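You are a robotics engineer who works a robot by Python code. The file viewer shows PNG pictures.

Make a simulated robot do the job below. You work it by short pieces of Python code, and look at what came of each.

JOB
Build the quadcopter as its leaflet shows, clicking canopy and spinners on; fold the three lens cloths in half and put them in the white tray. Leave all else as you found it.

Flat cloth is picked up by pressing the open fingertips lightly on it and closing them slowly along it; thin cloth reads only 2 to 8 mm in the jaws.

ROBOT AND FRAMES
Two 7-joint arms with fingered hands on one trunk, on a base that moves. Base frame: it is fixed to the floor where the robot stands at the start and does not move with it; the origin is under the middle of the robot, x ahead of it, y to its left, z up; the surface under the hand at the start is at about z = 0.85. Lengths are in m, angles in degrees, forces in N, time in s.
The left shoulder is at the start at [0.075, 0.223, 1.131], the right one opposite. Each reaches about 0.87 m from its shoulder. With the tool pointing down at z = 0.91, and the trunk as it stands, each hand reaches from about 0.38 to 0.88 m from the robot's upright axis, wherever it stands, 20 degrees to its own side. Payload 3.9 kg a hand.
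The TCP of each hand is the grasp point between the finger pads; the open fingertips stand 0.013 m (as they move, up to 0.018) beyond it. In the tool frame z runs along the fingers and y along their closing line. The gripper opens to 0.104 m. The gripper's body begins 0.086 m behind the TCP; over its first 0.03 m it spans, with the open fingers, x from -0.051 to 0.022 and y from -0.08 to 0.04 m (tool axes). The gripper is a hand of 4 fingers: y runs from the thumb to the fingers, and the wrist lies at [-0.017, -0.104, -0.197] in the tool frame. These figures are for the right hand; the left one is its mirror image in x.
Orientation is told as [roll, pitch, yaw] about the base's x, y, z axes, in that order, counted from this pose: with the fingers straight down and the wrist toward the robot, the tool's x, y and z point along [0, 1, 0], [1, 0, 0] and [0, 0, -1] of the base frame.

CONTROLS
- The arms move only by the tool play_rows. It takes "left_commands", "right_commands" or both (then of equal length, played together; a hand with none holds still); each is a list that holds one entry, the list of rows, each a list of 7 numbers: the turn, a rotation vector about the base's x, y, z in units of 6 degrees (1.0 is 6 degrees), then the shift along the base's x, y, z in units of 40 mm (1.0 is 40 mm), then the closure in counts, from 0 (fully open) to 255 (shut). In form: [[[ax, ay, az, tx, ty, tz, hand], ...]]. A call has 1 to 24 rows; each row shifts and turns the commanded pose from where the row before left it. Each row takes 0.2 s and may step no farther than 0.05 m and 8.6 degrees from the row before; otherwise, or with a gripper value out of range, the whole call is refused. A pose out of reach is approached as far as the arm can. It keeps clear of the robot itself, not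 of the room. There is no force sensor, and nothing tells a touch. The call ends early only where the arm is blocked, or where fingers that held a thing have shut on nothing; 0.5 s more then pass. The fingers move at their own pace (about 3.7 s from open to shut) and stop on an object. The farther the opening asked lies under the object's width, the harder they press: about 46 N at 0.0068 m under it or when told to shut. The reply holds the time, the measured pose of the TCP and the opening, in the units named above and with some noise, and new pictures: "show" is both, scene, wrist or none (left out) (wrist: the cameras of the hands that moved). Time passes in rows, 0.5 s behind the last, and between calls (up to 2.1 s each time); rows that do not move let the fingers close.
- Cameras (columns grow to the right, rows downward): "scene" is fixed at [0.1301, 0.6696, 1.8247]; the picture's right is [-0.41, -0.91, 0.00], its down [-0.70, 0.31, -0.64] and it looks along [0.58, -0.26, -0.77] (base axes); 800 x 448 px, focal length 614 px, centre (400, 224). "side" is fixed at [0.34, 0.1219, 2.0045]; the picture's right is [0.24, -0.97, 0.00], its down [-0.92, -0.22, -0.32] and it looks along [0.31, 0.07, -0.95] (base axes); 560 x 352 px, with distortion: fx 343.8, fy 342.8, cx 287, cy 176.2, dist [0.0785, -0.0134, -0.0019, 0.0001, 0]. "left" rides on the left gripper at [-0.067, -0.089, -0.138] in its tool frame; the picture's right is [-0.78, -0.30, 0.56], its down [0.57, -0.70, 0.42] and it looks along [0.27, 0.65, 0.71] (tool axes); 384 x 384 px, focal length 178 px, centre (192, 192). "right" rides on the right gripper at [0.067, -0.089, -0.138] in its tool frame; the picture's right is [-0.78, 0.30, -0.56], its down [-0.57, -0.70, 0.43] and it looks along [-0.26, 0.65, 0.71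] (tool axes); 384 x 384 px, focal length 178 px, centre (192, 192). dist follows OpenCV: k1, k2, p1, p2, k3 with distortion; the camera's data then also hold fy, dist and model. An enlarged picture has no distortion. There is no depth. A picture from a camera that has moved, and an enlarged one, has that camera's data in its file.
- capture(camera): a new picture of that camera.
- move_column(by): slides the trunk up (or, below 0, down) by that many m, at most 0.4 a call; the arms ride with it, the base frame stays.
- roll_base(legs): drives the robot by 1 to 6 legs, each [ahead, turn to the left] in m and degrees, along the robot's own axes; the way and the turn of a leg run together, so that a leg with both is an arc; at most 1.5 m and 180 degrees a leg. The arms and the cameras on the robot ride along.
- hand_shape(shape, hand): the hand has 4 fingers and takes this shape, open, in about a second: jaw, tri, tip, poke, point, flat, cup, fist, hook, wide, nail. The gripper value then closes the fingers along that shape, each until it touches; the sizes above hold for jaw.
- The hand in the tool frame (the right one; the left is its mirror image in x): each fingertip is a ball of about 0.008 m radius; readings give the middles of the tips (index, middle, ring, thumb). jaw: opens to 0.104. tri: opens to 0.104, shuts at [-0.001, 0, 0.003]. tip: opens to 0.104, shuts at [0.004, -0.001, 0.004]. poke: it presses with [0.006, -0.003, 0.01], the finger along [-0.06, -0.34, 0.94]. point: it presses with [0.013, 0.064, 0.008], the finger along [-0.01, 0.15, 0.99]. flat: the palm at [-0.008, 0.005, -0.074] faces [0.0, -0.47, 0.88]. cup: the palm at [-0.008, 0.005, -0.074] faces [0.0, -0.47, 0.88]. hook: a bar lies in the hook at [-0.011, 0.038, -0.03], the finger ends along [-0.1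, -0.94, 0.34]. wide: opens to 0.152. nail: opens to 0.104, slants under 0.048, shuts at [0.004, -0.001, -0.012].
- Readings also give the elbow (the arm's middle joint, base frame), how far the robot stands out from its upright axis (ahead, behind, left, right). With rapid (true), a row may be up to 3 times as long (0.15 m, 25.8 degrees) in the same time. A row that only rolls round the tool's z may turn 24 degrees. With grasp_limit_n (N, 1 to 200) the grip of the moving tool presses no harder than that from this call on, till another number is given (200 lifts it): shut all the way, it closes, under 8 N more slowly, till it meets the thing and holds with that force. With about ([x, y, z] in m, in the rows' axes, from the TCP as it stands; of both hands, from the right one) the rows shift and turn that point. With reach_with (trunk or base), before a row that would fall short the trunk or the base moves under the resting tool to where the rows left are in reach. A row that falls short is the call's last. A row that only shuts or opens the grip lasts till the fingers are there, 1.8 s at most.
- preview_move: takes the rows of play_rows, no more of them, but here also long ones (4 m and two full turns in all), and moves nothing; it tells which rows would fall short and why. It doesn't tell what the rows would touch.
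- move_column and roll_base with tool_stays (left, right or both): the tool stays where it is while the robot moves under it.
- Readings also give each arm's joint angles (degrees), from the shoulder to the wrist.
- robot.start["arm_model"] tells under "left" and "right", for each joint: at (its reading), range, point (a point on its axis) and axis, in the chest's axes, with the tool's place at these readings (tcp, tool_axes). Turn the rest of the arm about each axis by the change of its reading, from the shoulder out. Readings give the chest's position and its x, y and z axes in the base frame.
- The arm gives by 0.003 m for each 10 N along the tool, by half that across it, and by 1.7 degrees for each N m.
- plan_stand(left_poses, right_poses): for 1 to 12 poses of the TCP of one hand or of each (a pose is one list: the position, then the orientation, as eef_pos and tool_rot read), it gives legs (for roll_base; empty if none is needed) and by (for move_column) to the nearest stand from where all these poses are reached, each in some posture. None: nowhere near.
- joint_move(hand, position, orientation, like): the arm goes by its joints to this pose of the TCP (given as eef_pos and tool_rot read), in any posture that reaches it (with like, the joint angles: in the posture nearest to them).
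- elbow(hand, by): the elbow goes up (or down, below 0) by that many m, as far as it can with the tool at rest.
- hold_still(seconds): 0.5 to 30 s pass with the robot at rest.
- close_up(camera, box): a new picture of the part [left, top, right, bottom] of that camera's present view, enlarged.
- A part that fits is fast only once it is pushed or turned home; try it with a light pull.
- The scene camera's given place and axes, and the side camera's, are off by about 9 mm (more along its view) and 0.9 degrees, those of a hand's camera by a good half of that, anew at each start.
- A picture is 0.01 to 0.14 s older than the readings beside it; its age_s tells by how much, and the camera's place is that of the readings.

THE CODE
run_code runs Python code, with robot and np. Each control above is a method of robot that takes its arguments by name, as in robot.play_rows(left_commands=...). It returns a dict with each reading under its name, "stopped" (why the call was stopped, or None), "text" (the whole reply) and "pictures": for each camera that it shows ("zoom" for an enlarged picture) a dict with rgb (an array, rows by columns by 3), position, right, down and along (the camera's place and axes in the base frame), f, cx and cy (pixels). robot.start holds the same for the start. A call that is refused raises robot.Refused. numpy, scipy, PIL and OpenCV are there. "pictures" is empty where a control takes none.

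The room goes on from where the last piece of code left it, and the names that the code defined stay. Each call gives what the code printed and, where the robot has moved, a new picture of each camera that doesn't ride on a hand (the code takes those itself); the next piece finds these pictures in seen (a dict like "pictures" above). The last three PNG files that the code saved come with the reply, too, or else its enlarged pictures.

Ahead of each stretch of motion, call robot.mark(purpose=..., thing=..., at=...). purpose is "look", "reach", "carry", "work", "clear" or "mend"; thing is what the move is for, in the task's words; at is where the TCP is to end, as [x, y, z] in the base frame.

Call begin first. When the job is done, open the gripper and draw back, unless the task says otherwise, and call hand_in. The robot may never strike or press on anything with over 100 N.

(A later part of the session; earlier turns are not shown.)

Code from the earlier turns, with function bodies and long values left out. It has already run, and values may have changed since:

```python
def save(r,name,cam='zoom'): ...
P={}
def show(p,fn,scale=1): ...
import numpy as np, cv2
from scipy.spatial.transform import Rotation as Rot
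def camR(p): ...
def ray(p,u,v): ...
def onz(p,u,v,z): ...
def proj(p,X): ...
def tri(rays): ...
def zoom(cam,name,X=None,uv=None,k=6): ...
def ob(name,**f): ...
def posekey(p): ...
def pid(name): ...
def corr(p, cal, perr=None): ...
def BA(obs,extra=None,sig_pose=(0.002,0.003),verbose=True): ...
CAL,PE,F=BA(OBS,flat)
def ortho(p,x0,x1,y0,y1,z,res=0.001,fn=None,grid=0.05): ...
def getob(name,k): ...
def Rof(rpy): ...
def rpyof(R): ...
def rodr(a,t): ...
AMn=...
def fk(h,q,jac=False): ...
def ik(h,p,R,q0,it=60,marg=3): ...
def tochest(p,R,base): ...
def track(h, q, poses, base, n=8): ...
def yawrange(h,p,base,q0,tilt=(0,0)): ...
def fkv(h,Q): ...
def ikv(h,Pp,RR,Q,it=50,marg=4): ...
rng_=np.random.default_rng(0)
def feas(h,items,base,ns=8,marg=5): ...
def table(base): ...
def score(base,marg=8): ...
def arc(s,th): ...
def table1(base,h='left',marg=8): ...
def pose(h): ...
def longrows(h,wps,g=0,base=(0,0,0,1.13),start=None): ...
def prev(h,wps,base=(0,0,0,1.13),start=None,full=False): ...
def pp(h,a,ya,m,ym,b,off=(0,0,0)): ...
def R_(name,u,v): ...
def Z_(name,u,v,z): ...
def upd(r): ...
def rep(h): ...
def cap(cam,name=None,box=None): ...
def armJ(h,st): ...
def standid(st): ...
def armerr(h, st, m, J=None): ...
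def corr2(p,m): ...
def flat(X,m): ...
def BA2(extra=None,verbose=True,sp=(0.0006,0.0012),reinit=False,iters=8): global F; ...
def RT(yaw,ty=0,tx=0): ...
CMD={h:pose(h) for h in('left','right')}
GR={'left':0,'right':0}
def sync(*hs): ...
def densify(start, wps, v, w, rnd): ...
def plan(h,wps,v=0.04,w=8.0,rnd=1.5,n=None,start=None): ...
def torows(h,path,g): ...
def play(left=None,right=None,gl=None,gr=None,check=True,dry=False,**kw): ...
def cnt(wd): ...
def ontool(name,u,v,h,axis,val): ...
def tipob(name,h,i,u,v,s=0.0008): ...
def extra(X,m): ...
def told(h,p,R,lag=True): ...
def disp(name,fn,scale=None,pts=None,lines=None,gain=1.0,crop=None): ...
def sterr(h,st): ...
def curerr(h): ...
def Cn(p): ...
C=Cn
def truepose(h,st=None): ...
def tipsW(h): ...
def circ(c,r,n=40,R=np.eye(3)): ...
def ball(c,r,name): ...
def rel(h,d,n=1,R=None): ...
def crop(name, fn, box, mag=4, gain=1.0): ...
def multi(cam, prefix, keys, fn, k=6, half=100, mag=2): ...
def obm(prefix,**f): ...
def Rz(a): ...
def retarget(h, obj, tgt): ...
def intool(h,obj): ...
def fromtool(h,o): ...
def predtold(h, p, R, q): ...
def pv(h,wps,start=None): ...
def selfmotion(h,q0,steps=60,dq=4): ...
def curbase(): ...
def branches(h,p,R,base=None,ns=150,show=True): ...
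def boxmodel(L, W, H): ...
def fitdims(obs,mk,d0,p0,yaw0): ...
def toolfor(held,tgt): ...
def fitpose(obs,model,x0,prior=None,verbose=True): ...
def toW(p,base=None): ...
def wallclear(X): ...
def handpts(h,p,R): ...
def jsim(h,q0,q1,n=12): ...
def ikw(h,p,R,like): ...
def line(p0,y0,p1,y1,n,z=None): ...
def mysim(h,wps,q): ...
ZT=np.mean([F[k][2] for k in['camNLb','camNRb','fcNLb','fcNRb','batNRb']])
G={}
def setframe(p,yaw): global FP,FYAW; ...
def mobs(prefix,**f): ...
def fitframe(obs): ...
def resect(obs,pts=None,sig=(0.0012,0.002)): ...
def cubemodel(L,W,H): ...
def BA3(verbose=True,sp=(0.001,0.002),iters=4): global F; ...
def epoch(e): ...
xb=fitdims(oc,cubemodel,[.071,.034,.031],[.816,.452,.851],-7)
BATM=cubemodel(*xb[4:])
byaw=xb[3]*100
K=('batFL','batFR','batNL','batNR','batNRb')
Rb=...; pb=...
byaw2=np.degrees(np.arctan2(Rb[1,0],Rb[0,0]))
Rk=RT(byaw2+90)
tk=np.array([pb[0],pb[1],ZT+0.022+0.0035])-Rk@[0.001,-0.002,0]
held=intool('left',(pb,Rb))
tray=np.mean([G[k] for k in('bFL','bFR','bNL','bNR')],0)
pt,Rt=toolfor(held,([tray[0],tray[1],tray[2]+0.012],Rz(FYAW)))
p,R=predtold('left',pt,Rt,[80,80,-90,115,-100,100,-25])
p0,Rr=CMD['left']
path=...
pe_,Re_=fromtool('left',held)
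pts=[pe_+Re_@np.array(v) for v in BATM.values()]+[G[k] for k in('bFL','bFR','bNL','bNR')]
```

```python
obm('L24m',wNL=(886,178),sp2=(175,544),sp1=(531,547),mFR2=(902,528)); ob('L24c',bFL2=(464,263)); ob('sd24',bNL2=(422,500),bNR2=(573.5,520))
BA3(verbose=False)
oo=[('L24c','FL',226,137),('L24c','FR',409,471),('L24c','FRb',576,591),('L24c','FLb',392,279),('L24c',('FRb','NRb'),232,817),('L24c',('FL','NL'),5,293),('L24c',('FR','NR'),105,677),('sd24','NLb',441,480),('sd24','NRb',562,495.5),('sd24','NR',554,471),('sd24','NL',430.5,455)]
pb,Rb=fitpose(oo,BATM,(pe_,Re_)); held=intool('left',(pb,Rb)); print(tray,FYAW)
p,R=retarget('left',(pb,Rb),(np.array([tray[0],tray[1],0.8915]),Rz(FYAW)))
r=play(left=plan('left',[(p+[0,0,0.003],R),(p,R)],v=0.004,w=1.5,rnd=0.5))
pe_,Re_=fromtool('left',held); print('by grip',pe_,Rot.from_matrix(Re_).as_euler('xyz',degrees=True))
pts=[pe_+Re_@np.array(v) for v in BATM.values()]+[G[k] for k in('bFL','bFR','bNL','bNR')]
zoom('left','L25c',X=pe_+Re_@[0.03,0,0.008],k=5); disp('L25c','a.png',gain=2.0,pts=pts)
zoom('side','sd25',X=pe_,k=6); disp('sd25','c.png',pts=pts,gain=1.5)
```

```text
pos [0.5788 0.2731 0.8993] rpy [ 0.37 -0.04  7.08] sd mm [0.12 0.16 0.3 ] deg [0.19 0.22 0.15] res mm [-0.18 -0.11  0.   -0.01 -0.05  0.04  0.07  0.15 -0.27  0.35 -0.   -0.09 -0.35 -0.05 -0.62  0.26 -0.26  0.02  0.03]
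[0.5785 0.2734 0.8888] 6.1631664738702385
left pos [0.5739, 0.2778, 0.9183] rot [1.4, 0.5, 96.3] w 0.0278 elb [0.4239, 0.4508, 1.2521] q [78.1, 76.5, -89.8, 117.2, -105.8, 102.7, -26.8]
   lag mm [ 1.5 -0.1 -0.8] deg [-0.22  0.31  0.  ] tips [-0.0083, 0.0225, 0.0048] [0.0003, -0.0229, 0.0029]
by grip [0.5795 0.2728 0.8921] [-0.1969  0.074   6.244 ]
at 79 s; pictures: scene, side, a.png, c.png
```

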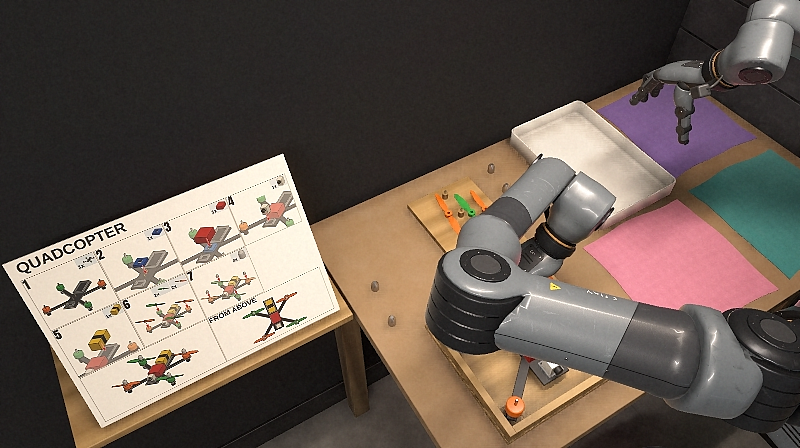

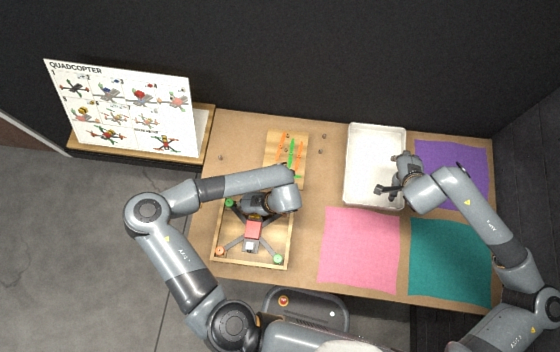

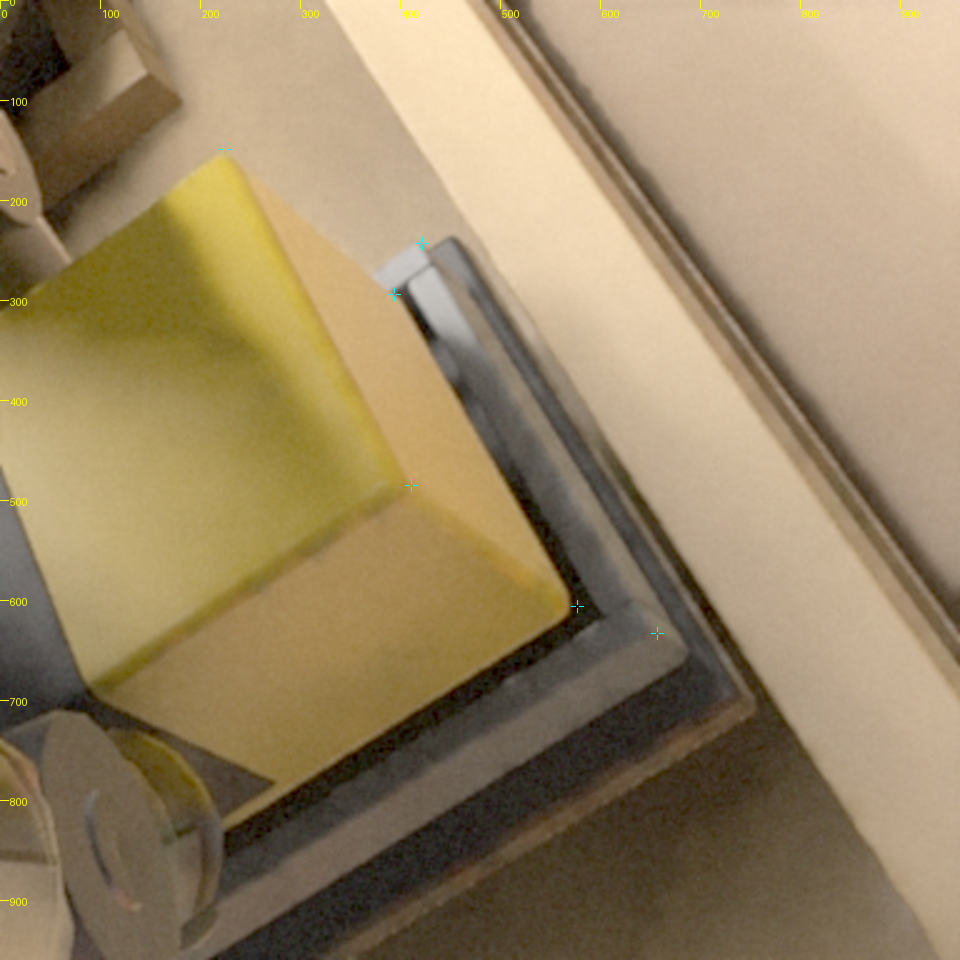

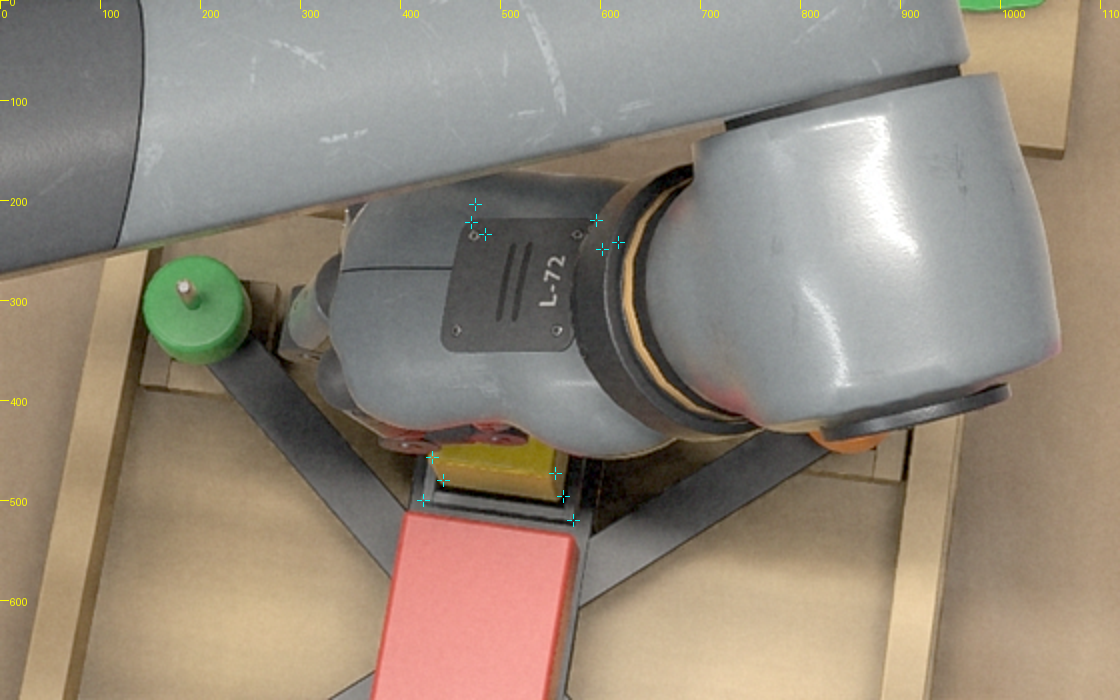

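```python
p,R=CMD['left']; p=p+[-0.0004,0.0003,0]
r=play(left=[(p+[0,0,-z],R) for z in(0.001,0.004,0.007,0.010,0.0125)])
pe_,Re_=fromtool('left',held); print('by grip',pe_,Rot.from_matrix(Re_).as_euler('xyz',degrees=True))
pts=[pe_+Re_@np.array(v) for v in BATM.values()]+[G[k] for k in('bFL','bFR','bNL','bNR')]
zoom('left','L26c',X=pe_+Re_@[0.03,0,0.012],k=5); disp('L26c','a.png',gain=2.0,pts=pts)
```

```text
left pos [0.5727, 0.2781, 0.9068] rot [1.4, 0.5, 96.3] w 0.0278 elb [0.426, 0.45, 1.2472] q [76.9, 75.7, -90.4, 116.7, -106.9, 101.7, -26.1]
   lag mm [ 0.7 -0.1  0.2] deg [-0.22  0.31  0.  ] tips [-0.0083, 0.0225, 0.0048] [0.0003, -0.0229, 0.0029]
by grip [0.5782 0.2731 0.8806] [-0.2084  0.0836  6.2297]
at 80 s; pictures: scene, side, a.png
```

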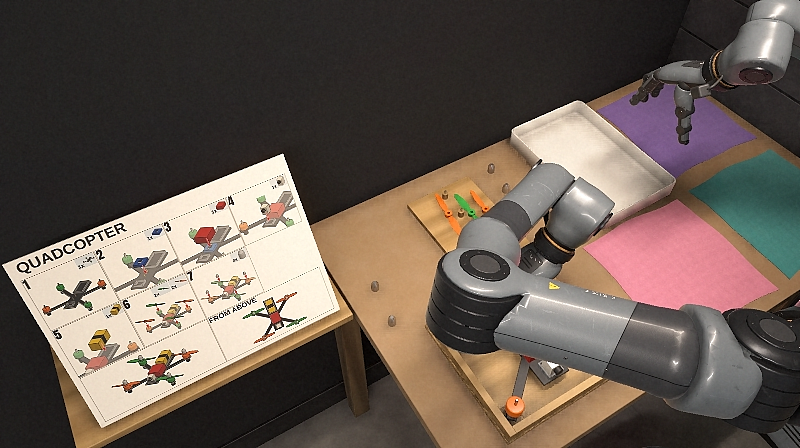

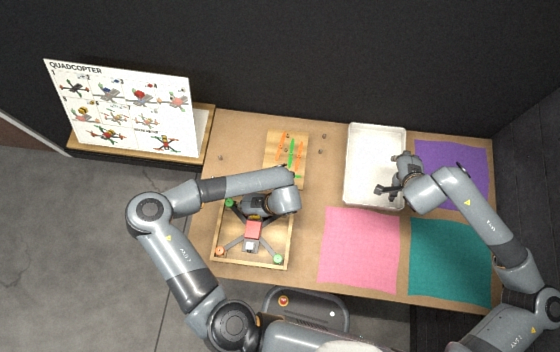

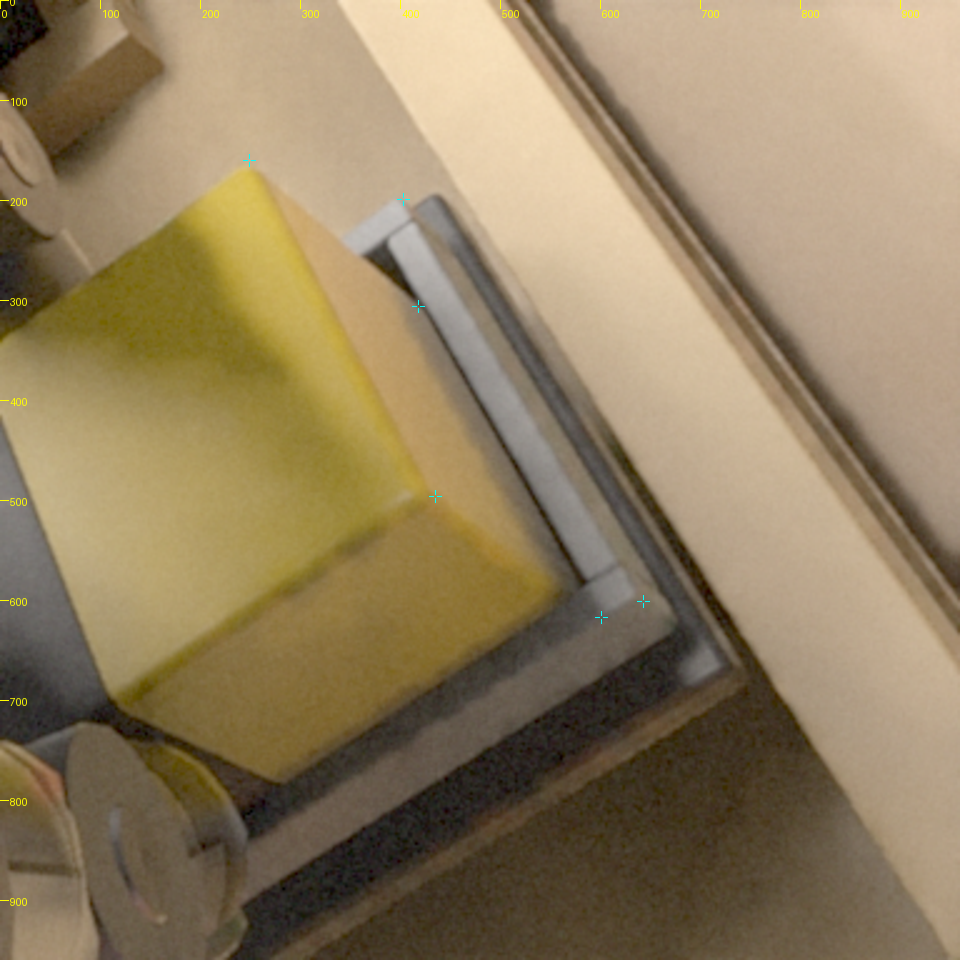

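```python
robot.mark(purpose='clear',thing='battery of the quadcopter',at=[0.64,0.265,0.97])
r=play(left=rel('left',[0,0,0],1),gl=cnt(0.05))
p0,Rr=CMD['left']
r=play(left=plan('left',[(p0+[0,0,0.04],Rr),([0.64,0.265,0.975],RT(100))],v=0.03,w=8,rnd=1.2))
ZB=np.mean([F[k][2] for k in('wFL','wFR','wNL')]); print('board',ZB,[F[k] for k in('o1','g1','o2','g2','pg1','pg2','pg3','pg4')])
PA={k:np.degrees(np.arctan2(*(F[k+'a']-F[k+'b'])[[1,0]])) for k in('o1','g1','o2','g2')}; print(PA)
def proppts(k,hub=True):
    c=np.array([F[k][0],F[k][1],ZB]); pts=[]
    for r_ in np.arange(8,60,1.5):
        hw=np.interp(r_,[7.5,22,32,56,60],[3,7.5,7.5,4,0.5])
        for s in(1,-1):
            for y in(-hw,0,hw): pts.append([s*r_,y,4.5+abs(y)*0.36+0.6])
    if hub:
        for a in np.linspace(0,6.28,24): pts+=[[7.5*np.cos(a),7.5*np.sin(a),z] for z in(5,9)]
    return c+np.array(pts)/1000@Rz(PA[k]).T
def pegpts():
    pts=[]
    for k in('pg1','pg2','pg3','pg4'):
        for a in np.linspace(0,6.28,24): pts+=[[F[k][0]+r_*np.cos(a),F[k][1]+r_*np.sin(a),ZB+z] for r_,z in[(.006,.005),(.006,.009),(.006,.014),(.002,.018),(.002,.0225)]]
    return np.array(pts)
def segd(X,a,b):
    t=np.clip((X-a)@(b-a)/((b-a)@(b-a)),0,1); return np.linalg.norm(X-a-t[:,None]*(b-a),axis=1)
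def nailtips(w,h='left'):
    s=1 if h=='left' else -1
    return np.array([s*(-0.007-0.055*w),w/2+0.007,-0.012]),np.array([s*-0.0004,-w/2-0.0085,-0.013])
def fingerclear(X,c,yaw,w,h='left',wc=0.015):
    R=RT(yaw); i,t=nailtips(w,h); ic,tc=nailtips(wc,h); p=np.array([c[0],c[1],ZB+0.0075])-R@((ic+tc)/2)
    Y=(X-p)@R; out=[]
    for tip,dj,r_,rc,hw in[(i,[0,.011,-.0165],.007,.009,.0095),(t,[0,-.016,-.022],.008,.0105,.0115)]:
        j=tip+dj; d=segd(Y,tip,j).min()-r_
        e=np.stack([np.abs(Y[:,0]-j[0])-hw,np.linalg.norm(Y[:,1:]-j[1:],axis=1)-rc],1); d2=(np.linalg.norm(np.maximum(e,0),axis=1)+np.minimum(e.max(1),0)).min()
        out.append(min(d,d2))
    return min(out)
def scan(k,present,h='left',w=0.021):
    Xo=np.vstack([pegpts()]+[proppts(j) for j in present if j!=k]); Xs=proppts(k,False)
    return [(y,fingerclear(Xo,F[k],y,w,h)*1000,min(fingerclear(Xs,F[k],y,w,h),fingerclear(Xs,F[k],y,0.014,h))*1000) for y in range(-180,180,5)]
for k,pres in[('o1','o1 g1 o2 g2'),('g1','g1 o2 g2'),('g1','g1'),('o2','g1 o2 g2'),('o2','o2'),('g2','o1 g1 o2 g2'),('g2','g2')]:
    s=scan(k,pres.split()); print(k,pres,'|',' '.join('%d:%.0f/%.0f'%x for x in s if x[1]>0.5 and x[2]>0.5))
```

```text
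left pos [0.5726, 0.278, 0.9057] rot [1.4, 0.5, 96.3] w 0.0497 elb [0.426, 0.4498, 1.246] q [76.8, 75.6, -90.4, 116.6, -107.0, 101.6, -26.1]
   lag mm [ 0.6 -0.2 -0.9] deg [-0.22  0.31  0.  ] tips [-0.01, 0.0321, 0.0041] [0.0, -0.0342, 0.0032]
left pos [0.6411, 0.2645, 0.9741] rot [0.3, 0.2, 99.8] w 0.05 elb [0.451, 0.424, 1.274] q [87.2, 70.5, -90.0, 103.8, -99.7, 106.8, -31.7]
   lag mm [ 1.1 -0.5 -0.9] deg [-0.25  0.26 -0.2 ] tips [-0.01, 0.0321, 0.0041] [0.0, -0.0342, 0.0032]
board 0.8610876832602058 [array([0.8232, 0.2551, 0.8701]), array([0.8067, 0.2121, 0.8702]), array([0.8022, 0.1826, 0.8701]), array([0.7193, 0.2146, 0.8703]), array([0.8686, 0.2397, 0.8826]), array([0.8129, 0.2326, 0.8834]), array([0.7572, 0.2257, 0.8835]), array([0.7013, 0.2186, 0.884 ])]
{'o1': np.float64(-1.4279004851464454), 'g1': np.float64(6.965770627254282), 'o2': np.float64(2.0136797841791068), 'g2': np.float64(99.604649880134)}
o1 o1 g1 o2 g2 | -70:1/6 -65:2/5 -60:4/4 -55:5/3 -50:6/2 -45:7/1 115:1/5 120:3/4 125:5/3 130:6/2 135:7/1
g1 g1 o2 g2 | 
g1 g1 | -50:2/4 -45:3/3 -40:5/2 -35:6/1 125:1/5 130:3/4 135:4/3 140:6/2 145:7/1
o2 g1 o2 g2 | 
o2 o2 | -110:6/1 -105:6/2 -100:6/3 -95:6/3 -90:5/4 -85:4/5 -80:4/6 -75:7/6 -70:9/6 -65:12/5 -60:14/5 -55:16/4 -50:16/3 -45:17/2 -40:17/1 70:9/1 75:10/2 80:10/3 85:9/3 90:9/4 95:8/5 100:8/6 105:8/6 110:10/6 115:12/5 120:15/5 125:18/4 130:19/3 135:20/2 140:20/1
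g2 o1 g1 o2 g2 | -135:1/3 -130:3/3 -125:4/2 -120:6/1 45:1/3 50:2/3 55:3/2 60:5/1
g2 g2 | -135:1/3 -130:3/3 -125:4/2 -120:6/1 45:1/3 50:2/3 55:3/2 60:5/1
at 84 s; pictures: scene, side
```

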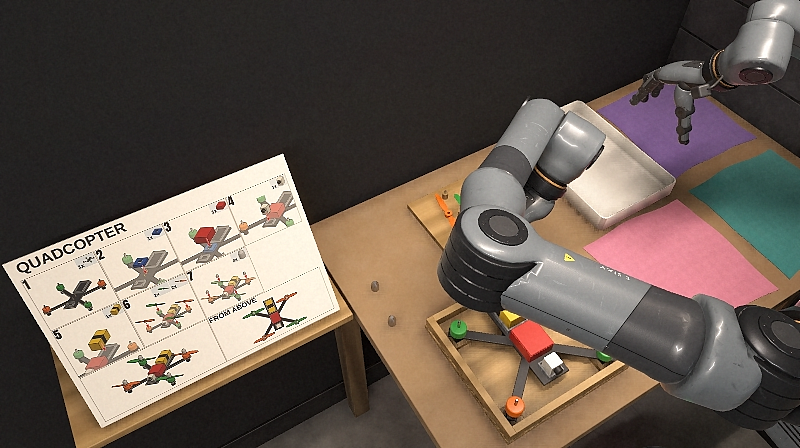

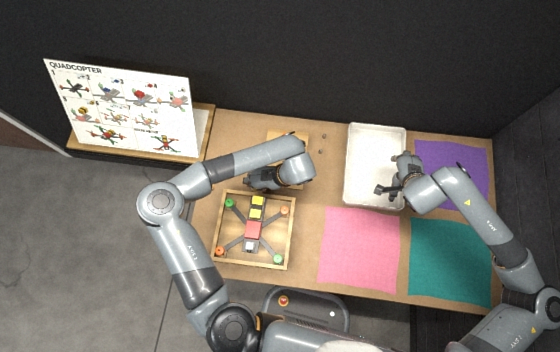

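```python
def scan2(k,present,h='left'):
    Xo=np.vstack([pegpts()]+[proppts(j) for j in present if j!=k]); Xs=proppts(k,True); Xb=proppts(k,False); out=[]
    for y in range(-180,180,5):
        best=None
        for w in(0.017,0.019,0.021):
            for dy in(-0.002,-0.001,0,0.001,0.002):
                for dx in(-0.002,0,0.002):
                    c=F[k]+RT(y)@[dx,dy,0]; a=fingerclear(Xo,c,y,w,h); b=fingerclear(Xs,c,y,w,h); b2=fingerclear(Xb,c,y,0.014,h)
                    m=min(a,b,b2)
                    if best is None or m>best[0]: best=(m,y,w,dx,dy,a,b,b2)
        out.append(best)
    return out
for k in('g1','o2'):
    s=sorted(scan2(k,['g1','o2','g2']),reverse=True)[:8]
    for b in s: print(k,'yaw',b[1],'w',b[2],'dx,dy',b[3],b[4],'clear',(np.array(b[5:])*1000).round(1))
ys=list(range(-180,180,15))
def feas2(h,items,base,sgn,ns=14,marg=6):
    Pp=[];RR=[]
    for p,R in items:
        a,b=tochest(p,R,base); Pp+=[a]*ns; RR+=[b]*ns
    lo,hi=AMn[h]['rng'].T; Q0=rng_.uniform(lo,hi,(len(Pp),7)); Q0[:,5]=sgn*np.abs(Q0[:,5]); Q0[:,1]=rng_.uniform(20,100,len(Pp)); Q0[:,0]=rng_.uniform(-20,110,len(Pp)); Q0[:,2]=rng_.uniform(-130,30,len(Pp))
    Q,ok,pts=ikv(h,np.array(Pp),np.array(RR),Q0,it=70,marg=marg); sg=1 if h=='left' else -1
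    ok&=(np.sign(Q[:,5])==sgn)&(pts[:,3,2]+base[3]>0.98)&(sg*pts[:,3,1]>0.12)&(Q[:,1]<120)
    return ok.reshape(-1,ns).any(1)
print('      ',ys)
for n in('mNL','mFL','mFR','mNR','o1','g1','o2','g2','sp1','sp2','sp3','sp4'):
    p=np.array(F[n]); p[2]=0.905 if n[0]=='m' else 0.86
    print('%4s'%n,'   '.join(''.join(('|' if y%90==0 else '#') if k else '.' for y,k in zip(ys,feas2(h,[(p,RT(y)) for y in ys],curbase(),s))) for h,s in[('left',1),('left',-1),('right',1),('right',-1)]))
```

```text
g1 yaw -50 w 0.019 dx,dy 0 -0.002 clear [1.5 1.6 3.4]
g1 yaw -45 w 0.019 dx,dy 0.002 -0.001 clear [1.5 2.1 1.6]
g1 yaw -40 w 0.019 dx,dy 0 -0.002 clear [2.  1.5 1.9]
g1 yaw -35 w 0.017 dx,dy 0 -0.001 clear [2.5 1.6 1.4]
g1 yaw -55 w 0.017 dx,dy -0.002 -0.002 clear [1.3 1.2 4.5]
g1 yaw 145 w 0.017 dx,dy 0 0 clear [1.1 1.3 1. ]
g1 yaw 135 w 0.017 dx,dy -0.002 0 clear [0.9 0.9 1.3]
g1 yaw 140 w 0.017 dx,dy -0.002 -0.001 clear [0.7 1.5 0.8]
o2 yaw 125 w 0.017 dx,dy -0.002 -0.002 clear [1.  1.2 3.5]
o2 yaw 110 w 0.017 dx,dy 0.002 -0.001 clear [0.8 1.2 4.7]
o2 yaw 130 w 0.017 dx,dy -0.002 -0.002 clear [0.8 1.2 2.4]
o2 yaw 115 w 0.019 dx,dy 0.002 -0.002 clear [0.7 1.2 3.3]
o2 yaw 135 w 0.017 dx,dy -0.002 -0.002 clear [0.7 1.1 1.3]
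o2 yaw 120 w 0.017 dx,dy 0 -0.002 clear [1.3 0.6 4.2]
o2 yaw 70 w 0.017 dx,dy 0 -0.001 clear [0.6 1.6 0.7]
o2 yaw 75 w 0.017 dx,dy -0.002 -0.001 clear [0.6 1.7 0.6]
       [-180, -165, -150, -135, -120, -105, -90, -75, -60, -45, -30, -15, 0, 15, 30, 45, 60, 75, 90, 105, 120, 135, 150, 165]
 mNL |#####|####.........####   ..####|..##.............   ........................   ........................
 mFL |#####|#####.#####|#####   |#####|#####|...#.|#..##   ........................   ........................
 mFR |#####|#####|#####|#####   |#####|##........#..####   ...........#|#####|####.   ..........##|#####|#####
 mNR |#####|#.........#|#####   |##..................###   |#..........|#####|#####   |#..........|.#.##|#####
  o1 ......|#####|#####|##...   ......|#####|#####|##...   ........................   ........................
  g1 .....#|#####|#####|###..   .....#|#####|#####|###..   ........................   ..............##........
  o2 ....##|#####|#####|###..   ....##|#####|#####|###..   .............####.......   ............|#####......
  g2 |#####|#####|#####|#####   |#####|#####|#####|...##   .............#####|.....   ............|#####|.....
 sp1 |....#|#####|#####|#####   .....#|#####|#####|#####   ........................   ........................
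 sp2 |#####|#####|#####|#####   |#####|#####|#####|#####   ........................   ........................
 sp3 ........####|####.......   ........####|####.......   ........................   ........................
 sp4 ......|#####|#####|.....   ......|#####|#####|.....   ...........#|####.......   ...........#|#####......
at 84 s; pictures: none, as the robot has not moved
```

```python
def hubgrip(k,yaw,ty=0,dx=0,dy=0,z=0.0072,wc=0.012):
    R=RT(yaw,ty); i,t=nailtips(wc); return np.array([F[k][0],F[k][1],ZB+z])+RT(yaw)@[dx,dy,0]-R@((i+t)/2),R
tk,Rk=hubgrip('o1',122,-3)
p,R=predtold('left',tk,Rk,[85,55,-100,50,-100,85,-50]); print(tk,p, wallclear(handpts('left',tk,Rk)).min())
mt=G['mNL']+[0,0,0.0]
print(pv('left',[(p+[0,0,0.05],R),(p,R),(p+[0,0,0.09],R),([.62,.3,.97],RT(170)),(mt+[0,0,0.03],RT(220)),(mt-[0,0,0.02],RT(220))]))
robot.mark(purpose='reach',thing='orange propeller',at=list(map(float,tk.round(3))))
r=upd(robot.hand_shape(shape='nail',hand='left')); GR['left']=0
path=plan('left',[(p+[-0.02,0,0.085],R),(p+[0,0,0.034],R)],v=0.022,w=8,rnd=1.5); print(len(path))
r=play(left=path,gl=cnt(0.021))
T=tipsW('left'); print(T)
zoom('left','L27',X=F['o1']+[0,0,0.012],k=3.2); disp('L27','a.png',gain=1.2,pts=[F[k] for k in('o1','g1','o1a','o1b','pg1','pg2','pg3')],lines=[ball(T[0],0.007,'L27'),ball(T[3],0.008,'L27')])
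zoom('scene','sc27',X=F['o1']+[0,0,0.012],k=6); disp('sc27','b.png',gain=1.3,pts=[F['o1']],lines=[ball(T[0],0.007,'sc27'),ball(T[3],0.008,'sc27')])
```

```text
[0.82   0.254  0.8556] [0.8135 0.2569 0.8533] 0.028624180573758935
every row is in reach
12
left pos [0.8138, 0.2567, 0.886] rot [-1.7, 0.2, 123.1] w 0.0208 elb [0.5401, 0.257, 1.185] q [81.9, 28.7, -94.7, 27.9, -97.3, 101.7, -42.7]
   lag mm [ 0.3 -0.2 -1.3] deg [-0.   -0.05 -0.1 ] tips [-0.009, 0.0171, -0.012] [-0.0017, -0.0189, -0.0125]
[[0.8174 0.2729 0.9001]
 [0.8103 0.2431 0.9329]
 [0.7945 0.2307 0.9399]
 [0.8303 0.2385 0.9002]]
at 88 s; pictures: scene, side, a.png, b.png
```

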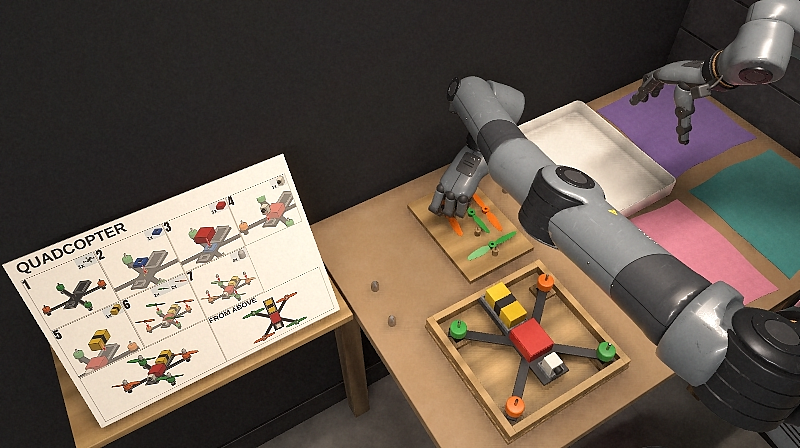

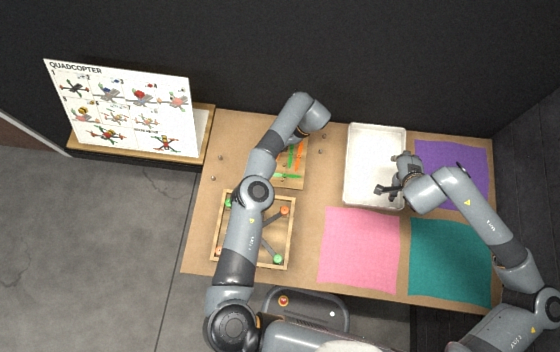

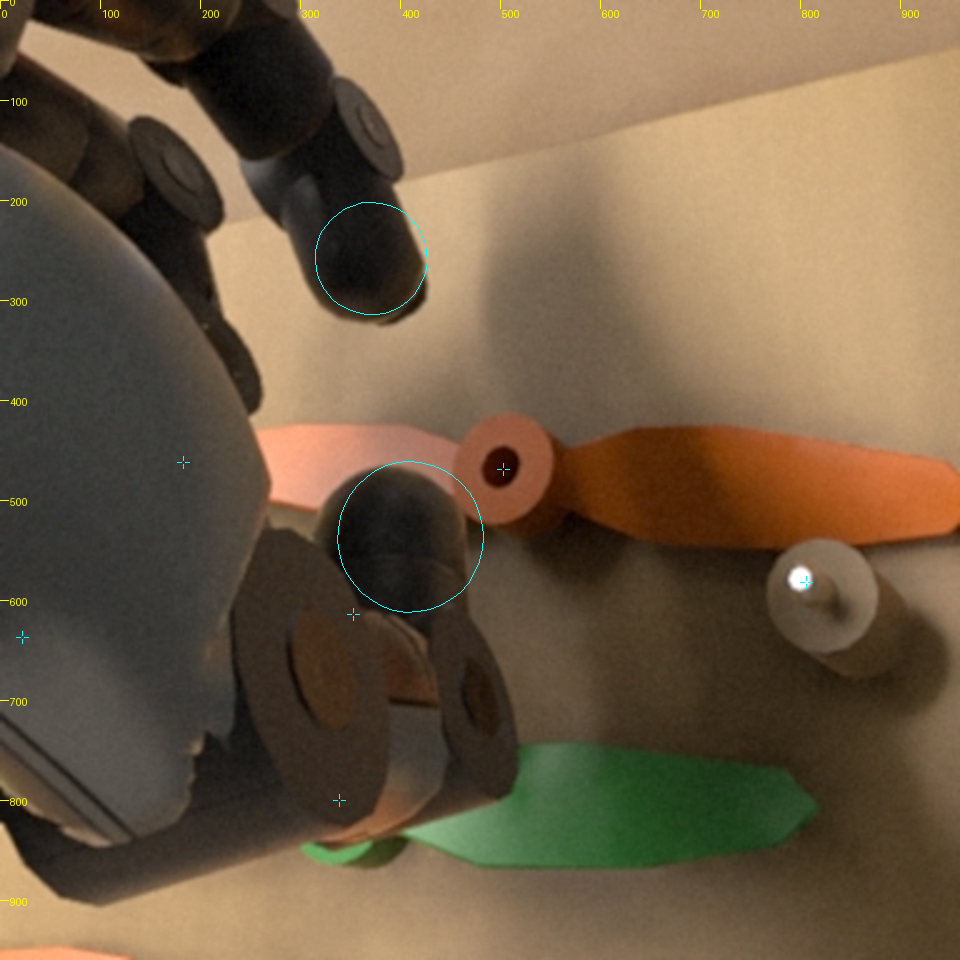

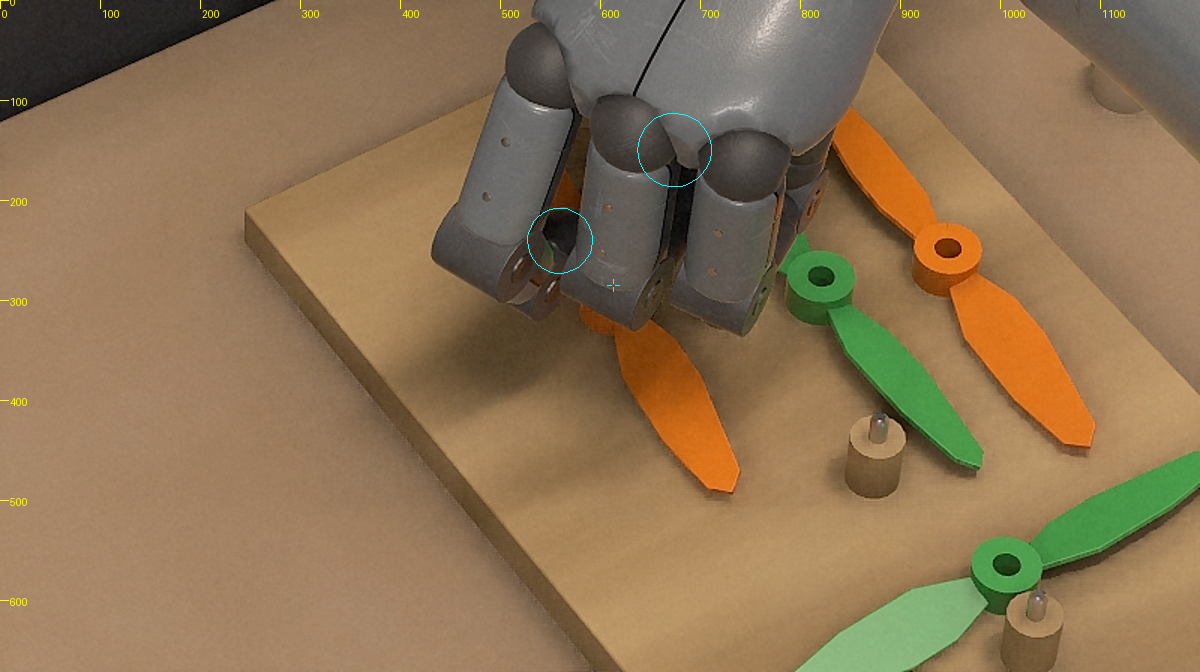

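```python
multi('scene','sc27m',['mNL2','mFL2','mNR2','mFR2'],'b.png',half=40,mag=4)
ob('L27',o1=(500.5,466.5),pg1=(799.5,578),g1a=(818,806)); BA3(verbose=False)
tk,Rk=hubgrip('o1',122,-3); p,R=told('left',tk,Rk)
r=play(left=plan('left',[(p+[0,0,0.024],R),(p,R)],v=0.009,rnd=0.8))
T=tipsW('left'); print(T[[0,3]]-[0,0,ZB])
zoom('left','L28',X=F['o1'],k=4); disp('L28','a.png',gain=1.5,pts=[F[k] for k in('o1','g1','o1a','o1b','pg1','pg2','pg3')],lines=[ball(T[0],0.007,'L28'),ball(T[3],0.008,'L28')])
```

```text
left pos [0.815, 0.2574, 0.8557] rot [-1.7, 0.2, 123.1] w 0.0211 elb [0.539, 0.239, 1.163] q [79.1, 23.9, -95.1, 20.3, -98.0, 98.9, -44.9]
   lag mm [1.3 0.1 0.3] deg [-0.03 -0.05 -0.03] tips [-0.009, 0.0171, -0.012] [-0.0017, -0.0189, -0.0125]
[[0.8189 0.2733 0.0089]
 [0.8318 0.2388 0.009 ]]
at 89 s; pictures: scene, side, b.png, a.png
```

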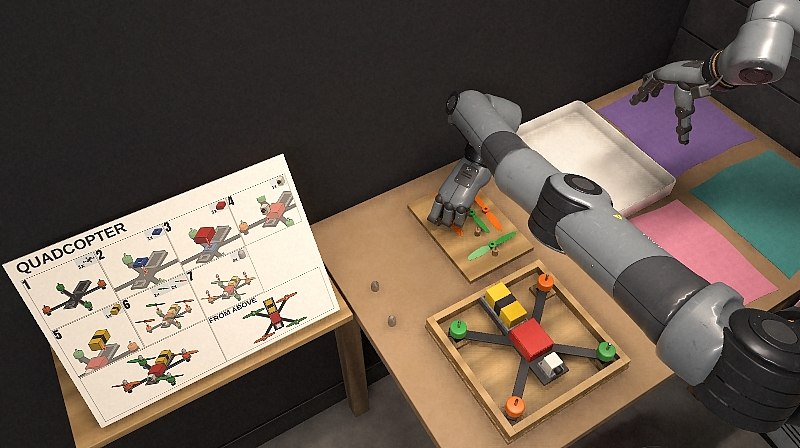

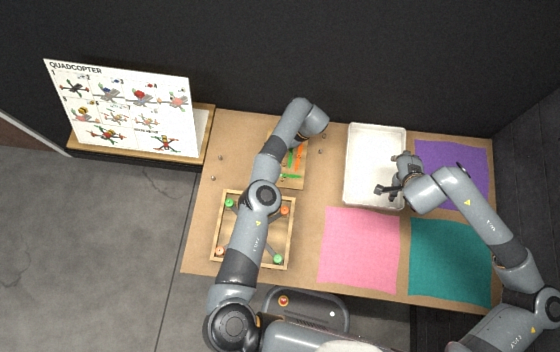

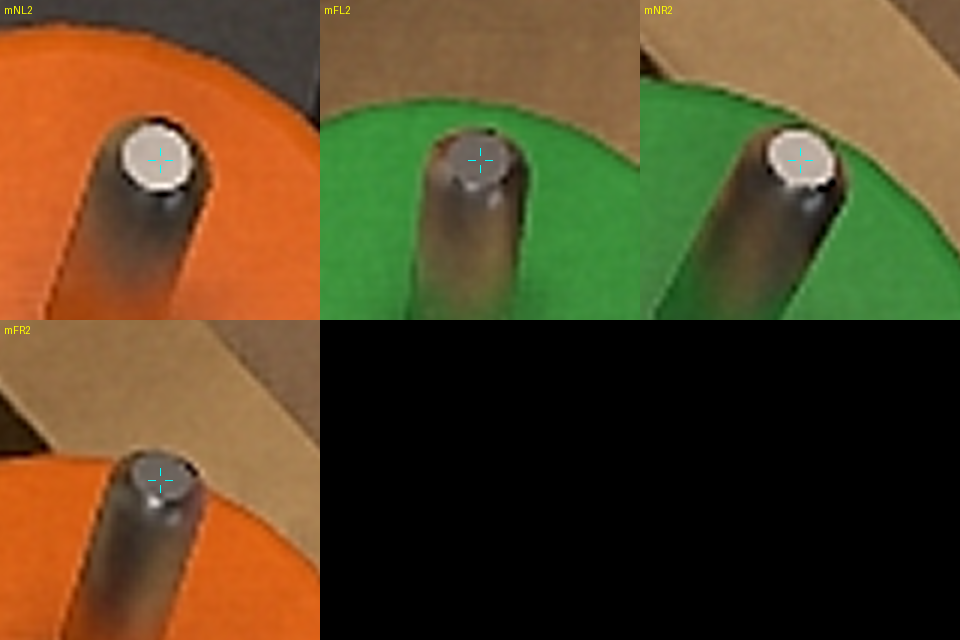

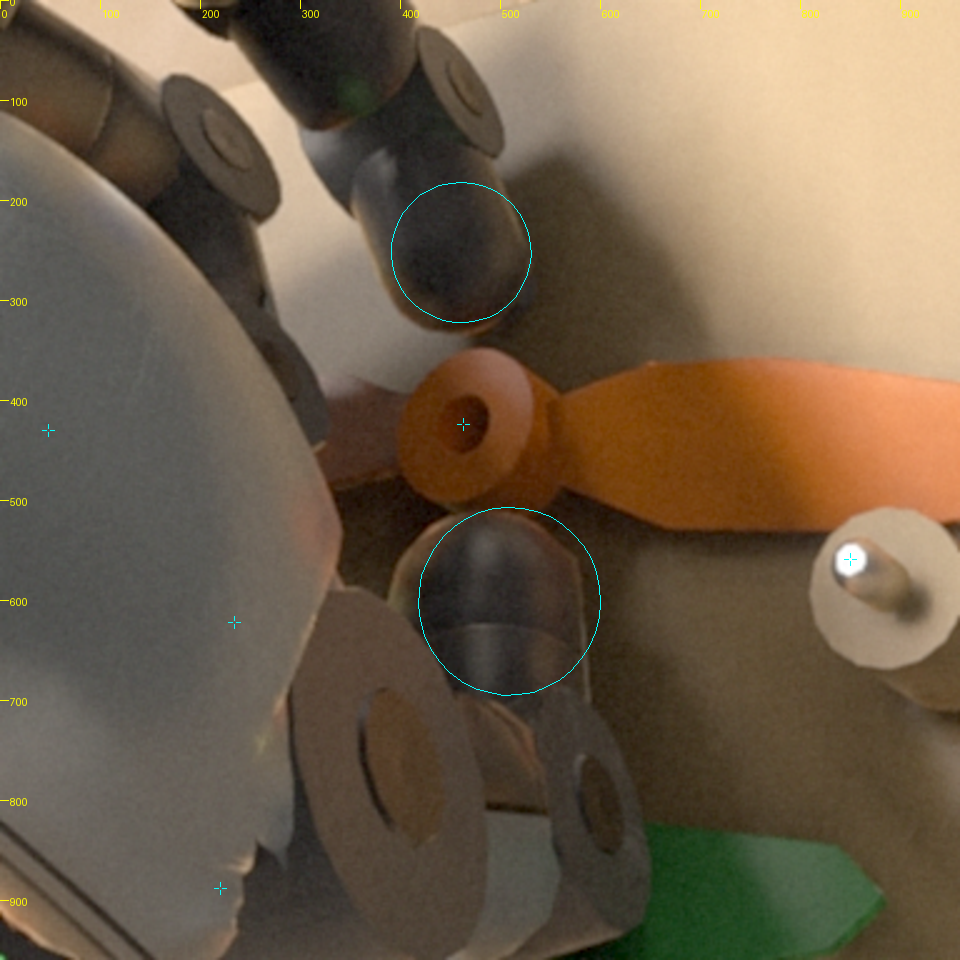

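```python
r=play(left=rel('left',[-0.001,-0.0003,0],1)*2+rel('left',[-0.001,-0.0003,0],1),gl=[GR['left'],255,255],grasp_limit_n=6)
robot.mark(purpose='carry',thing='orange propeller',at=[0.42,0.35,0.897])
r=play(left=rel('left',[0,0,0.04],5))
pt,Rt=truepose('left'); hubc=pt+Rt@[-0.004,-0.001,-0.013]
zoom('left','L29',X=hubc+[0.012,0,0],k=2.2); disp('L29','a.png',gain=1.5)
zoom('scene','sc29',X=hubc,k=6); disp('sc29','b.png',gain=1.3)
```

```text
left pos [0.8136, 0.2572, 0.855] rot [-1.8, 0.2, 123.2] w 0.01 elb [0.539, 0.2417, 1.1639] q [79.1, 24.6, -95.1, 21.6, -97.9, 98.9, -44.2]
   lag mm [ 0.9  0.2 -0.4] deg [ 0.03 -0.13  0.07] tips [-0.0079, 0.0107, -0.013] [0.0006, -0.0154, -0.0133]
left pos [0.8134, 0.2575, 0.8952] rot [-1.7, 0.3, 123.1] w 0.0095 elb [0.54, 0.2619, 1.1911] q [82.6, 30.0, -94.7, 29.8, -97.1, 102.4, -42.2]
   lag mm [ 0.7  0.5 -0.2] deg [-0.11 -0.1  -0.03] tips [-0.0079, 0.0107, -0.013] [0.0006, -0.0154, -0.0133]
at 92 s; pictures: scene, side, a.png, b.png
```

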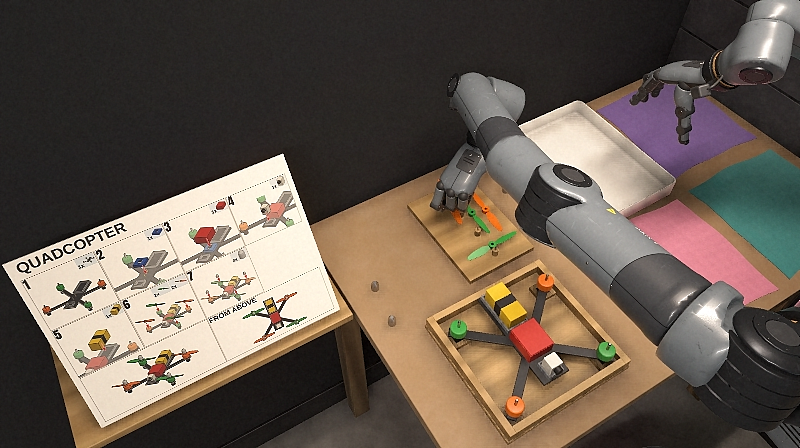

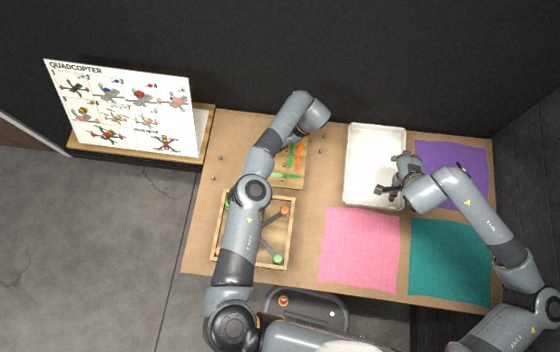

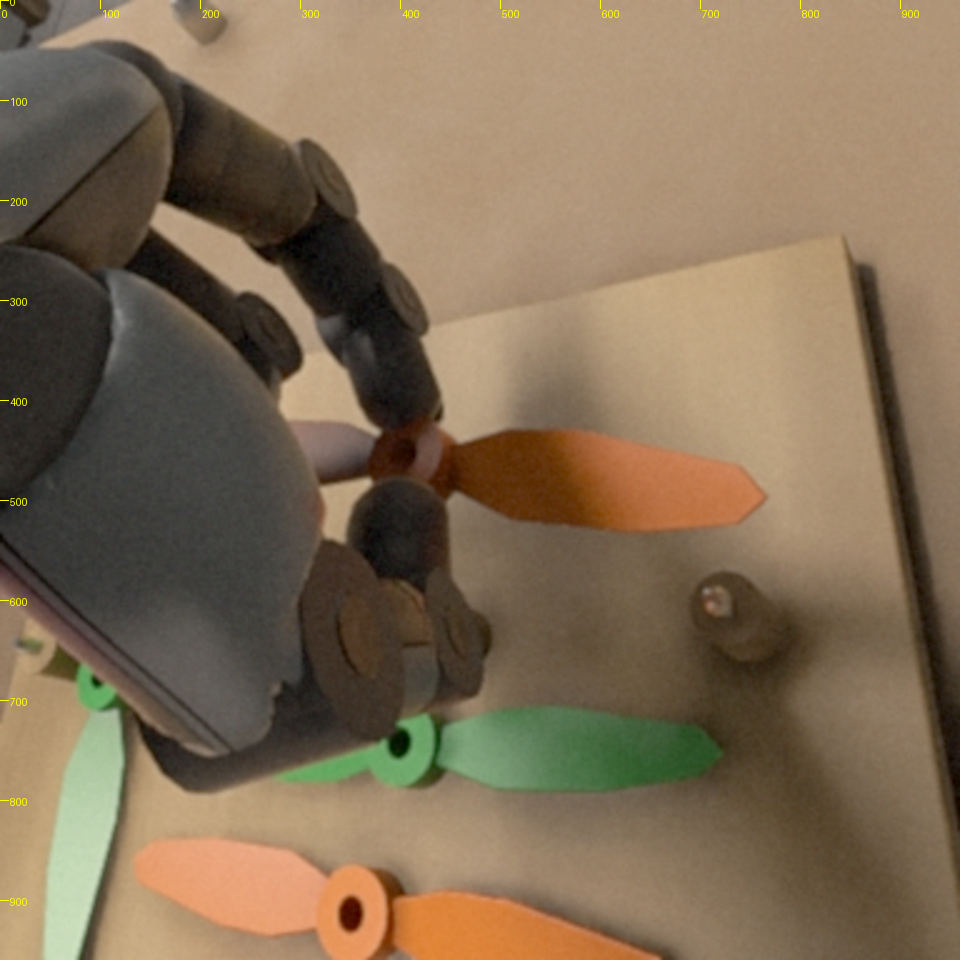

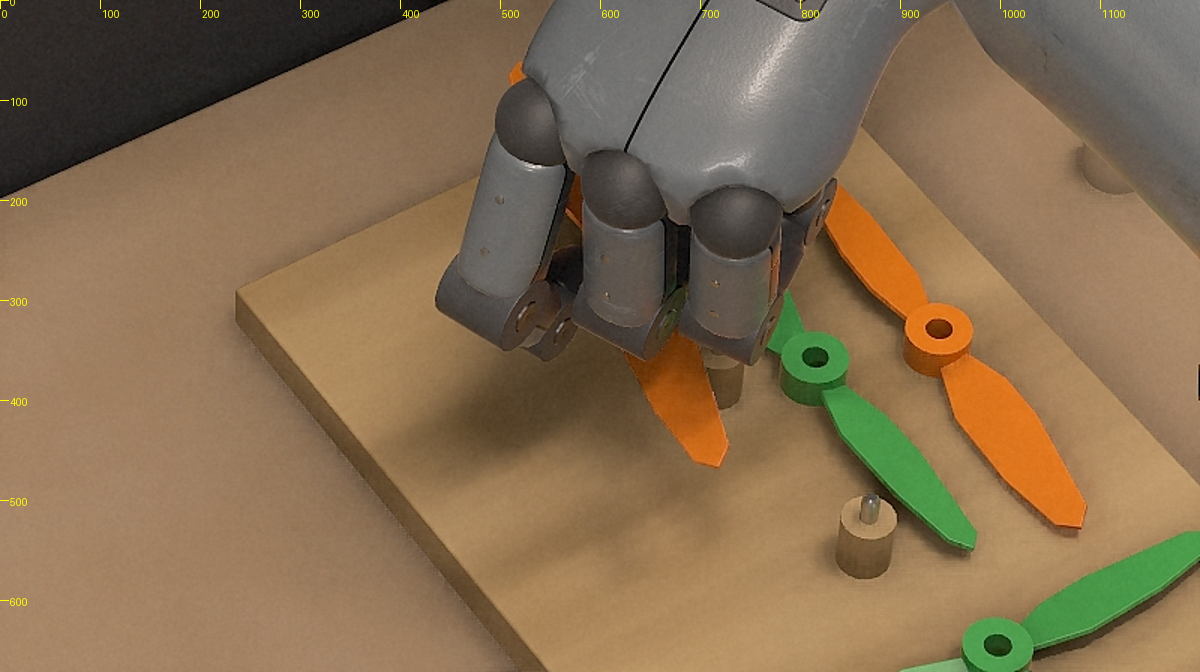

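```python
zoom('left','L29c',X=hubc,k=6); disp('L29c','a.png',gain=2.4)
zoom('left','L29t',X=hubc+[0.055,0,-0.003],k=6); disp('L29t','b.png',gain=1.3)
zoom('side','sd29',X=hubc,k=6); disp('sd29','c.png',gain=1.3)
```

```text
at 92 s; pictures: a.png, b.png, c.png
```

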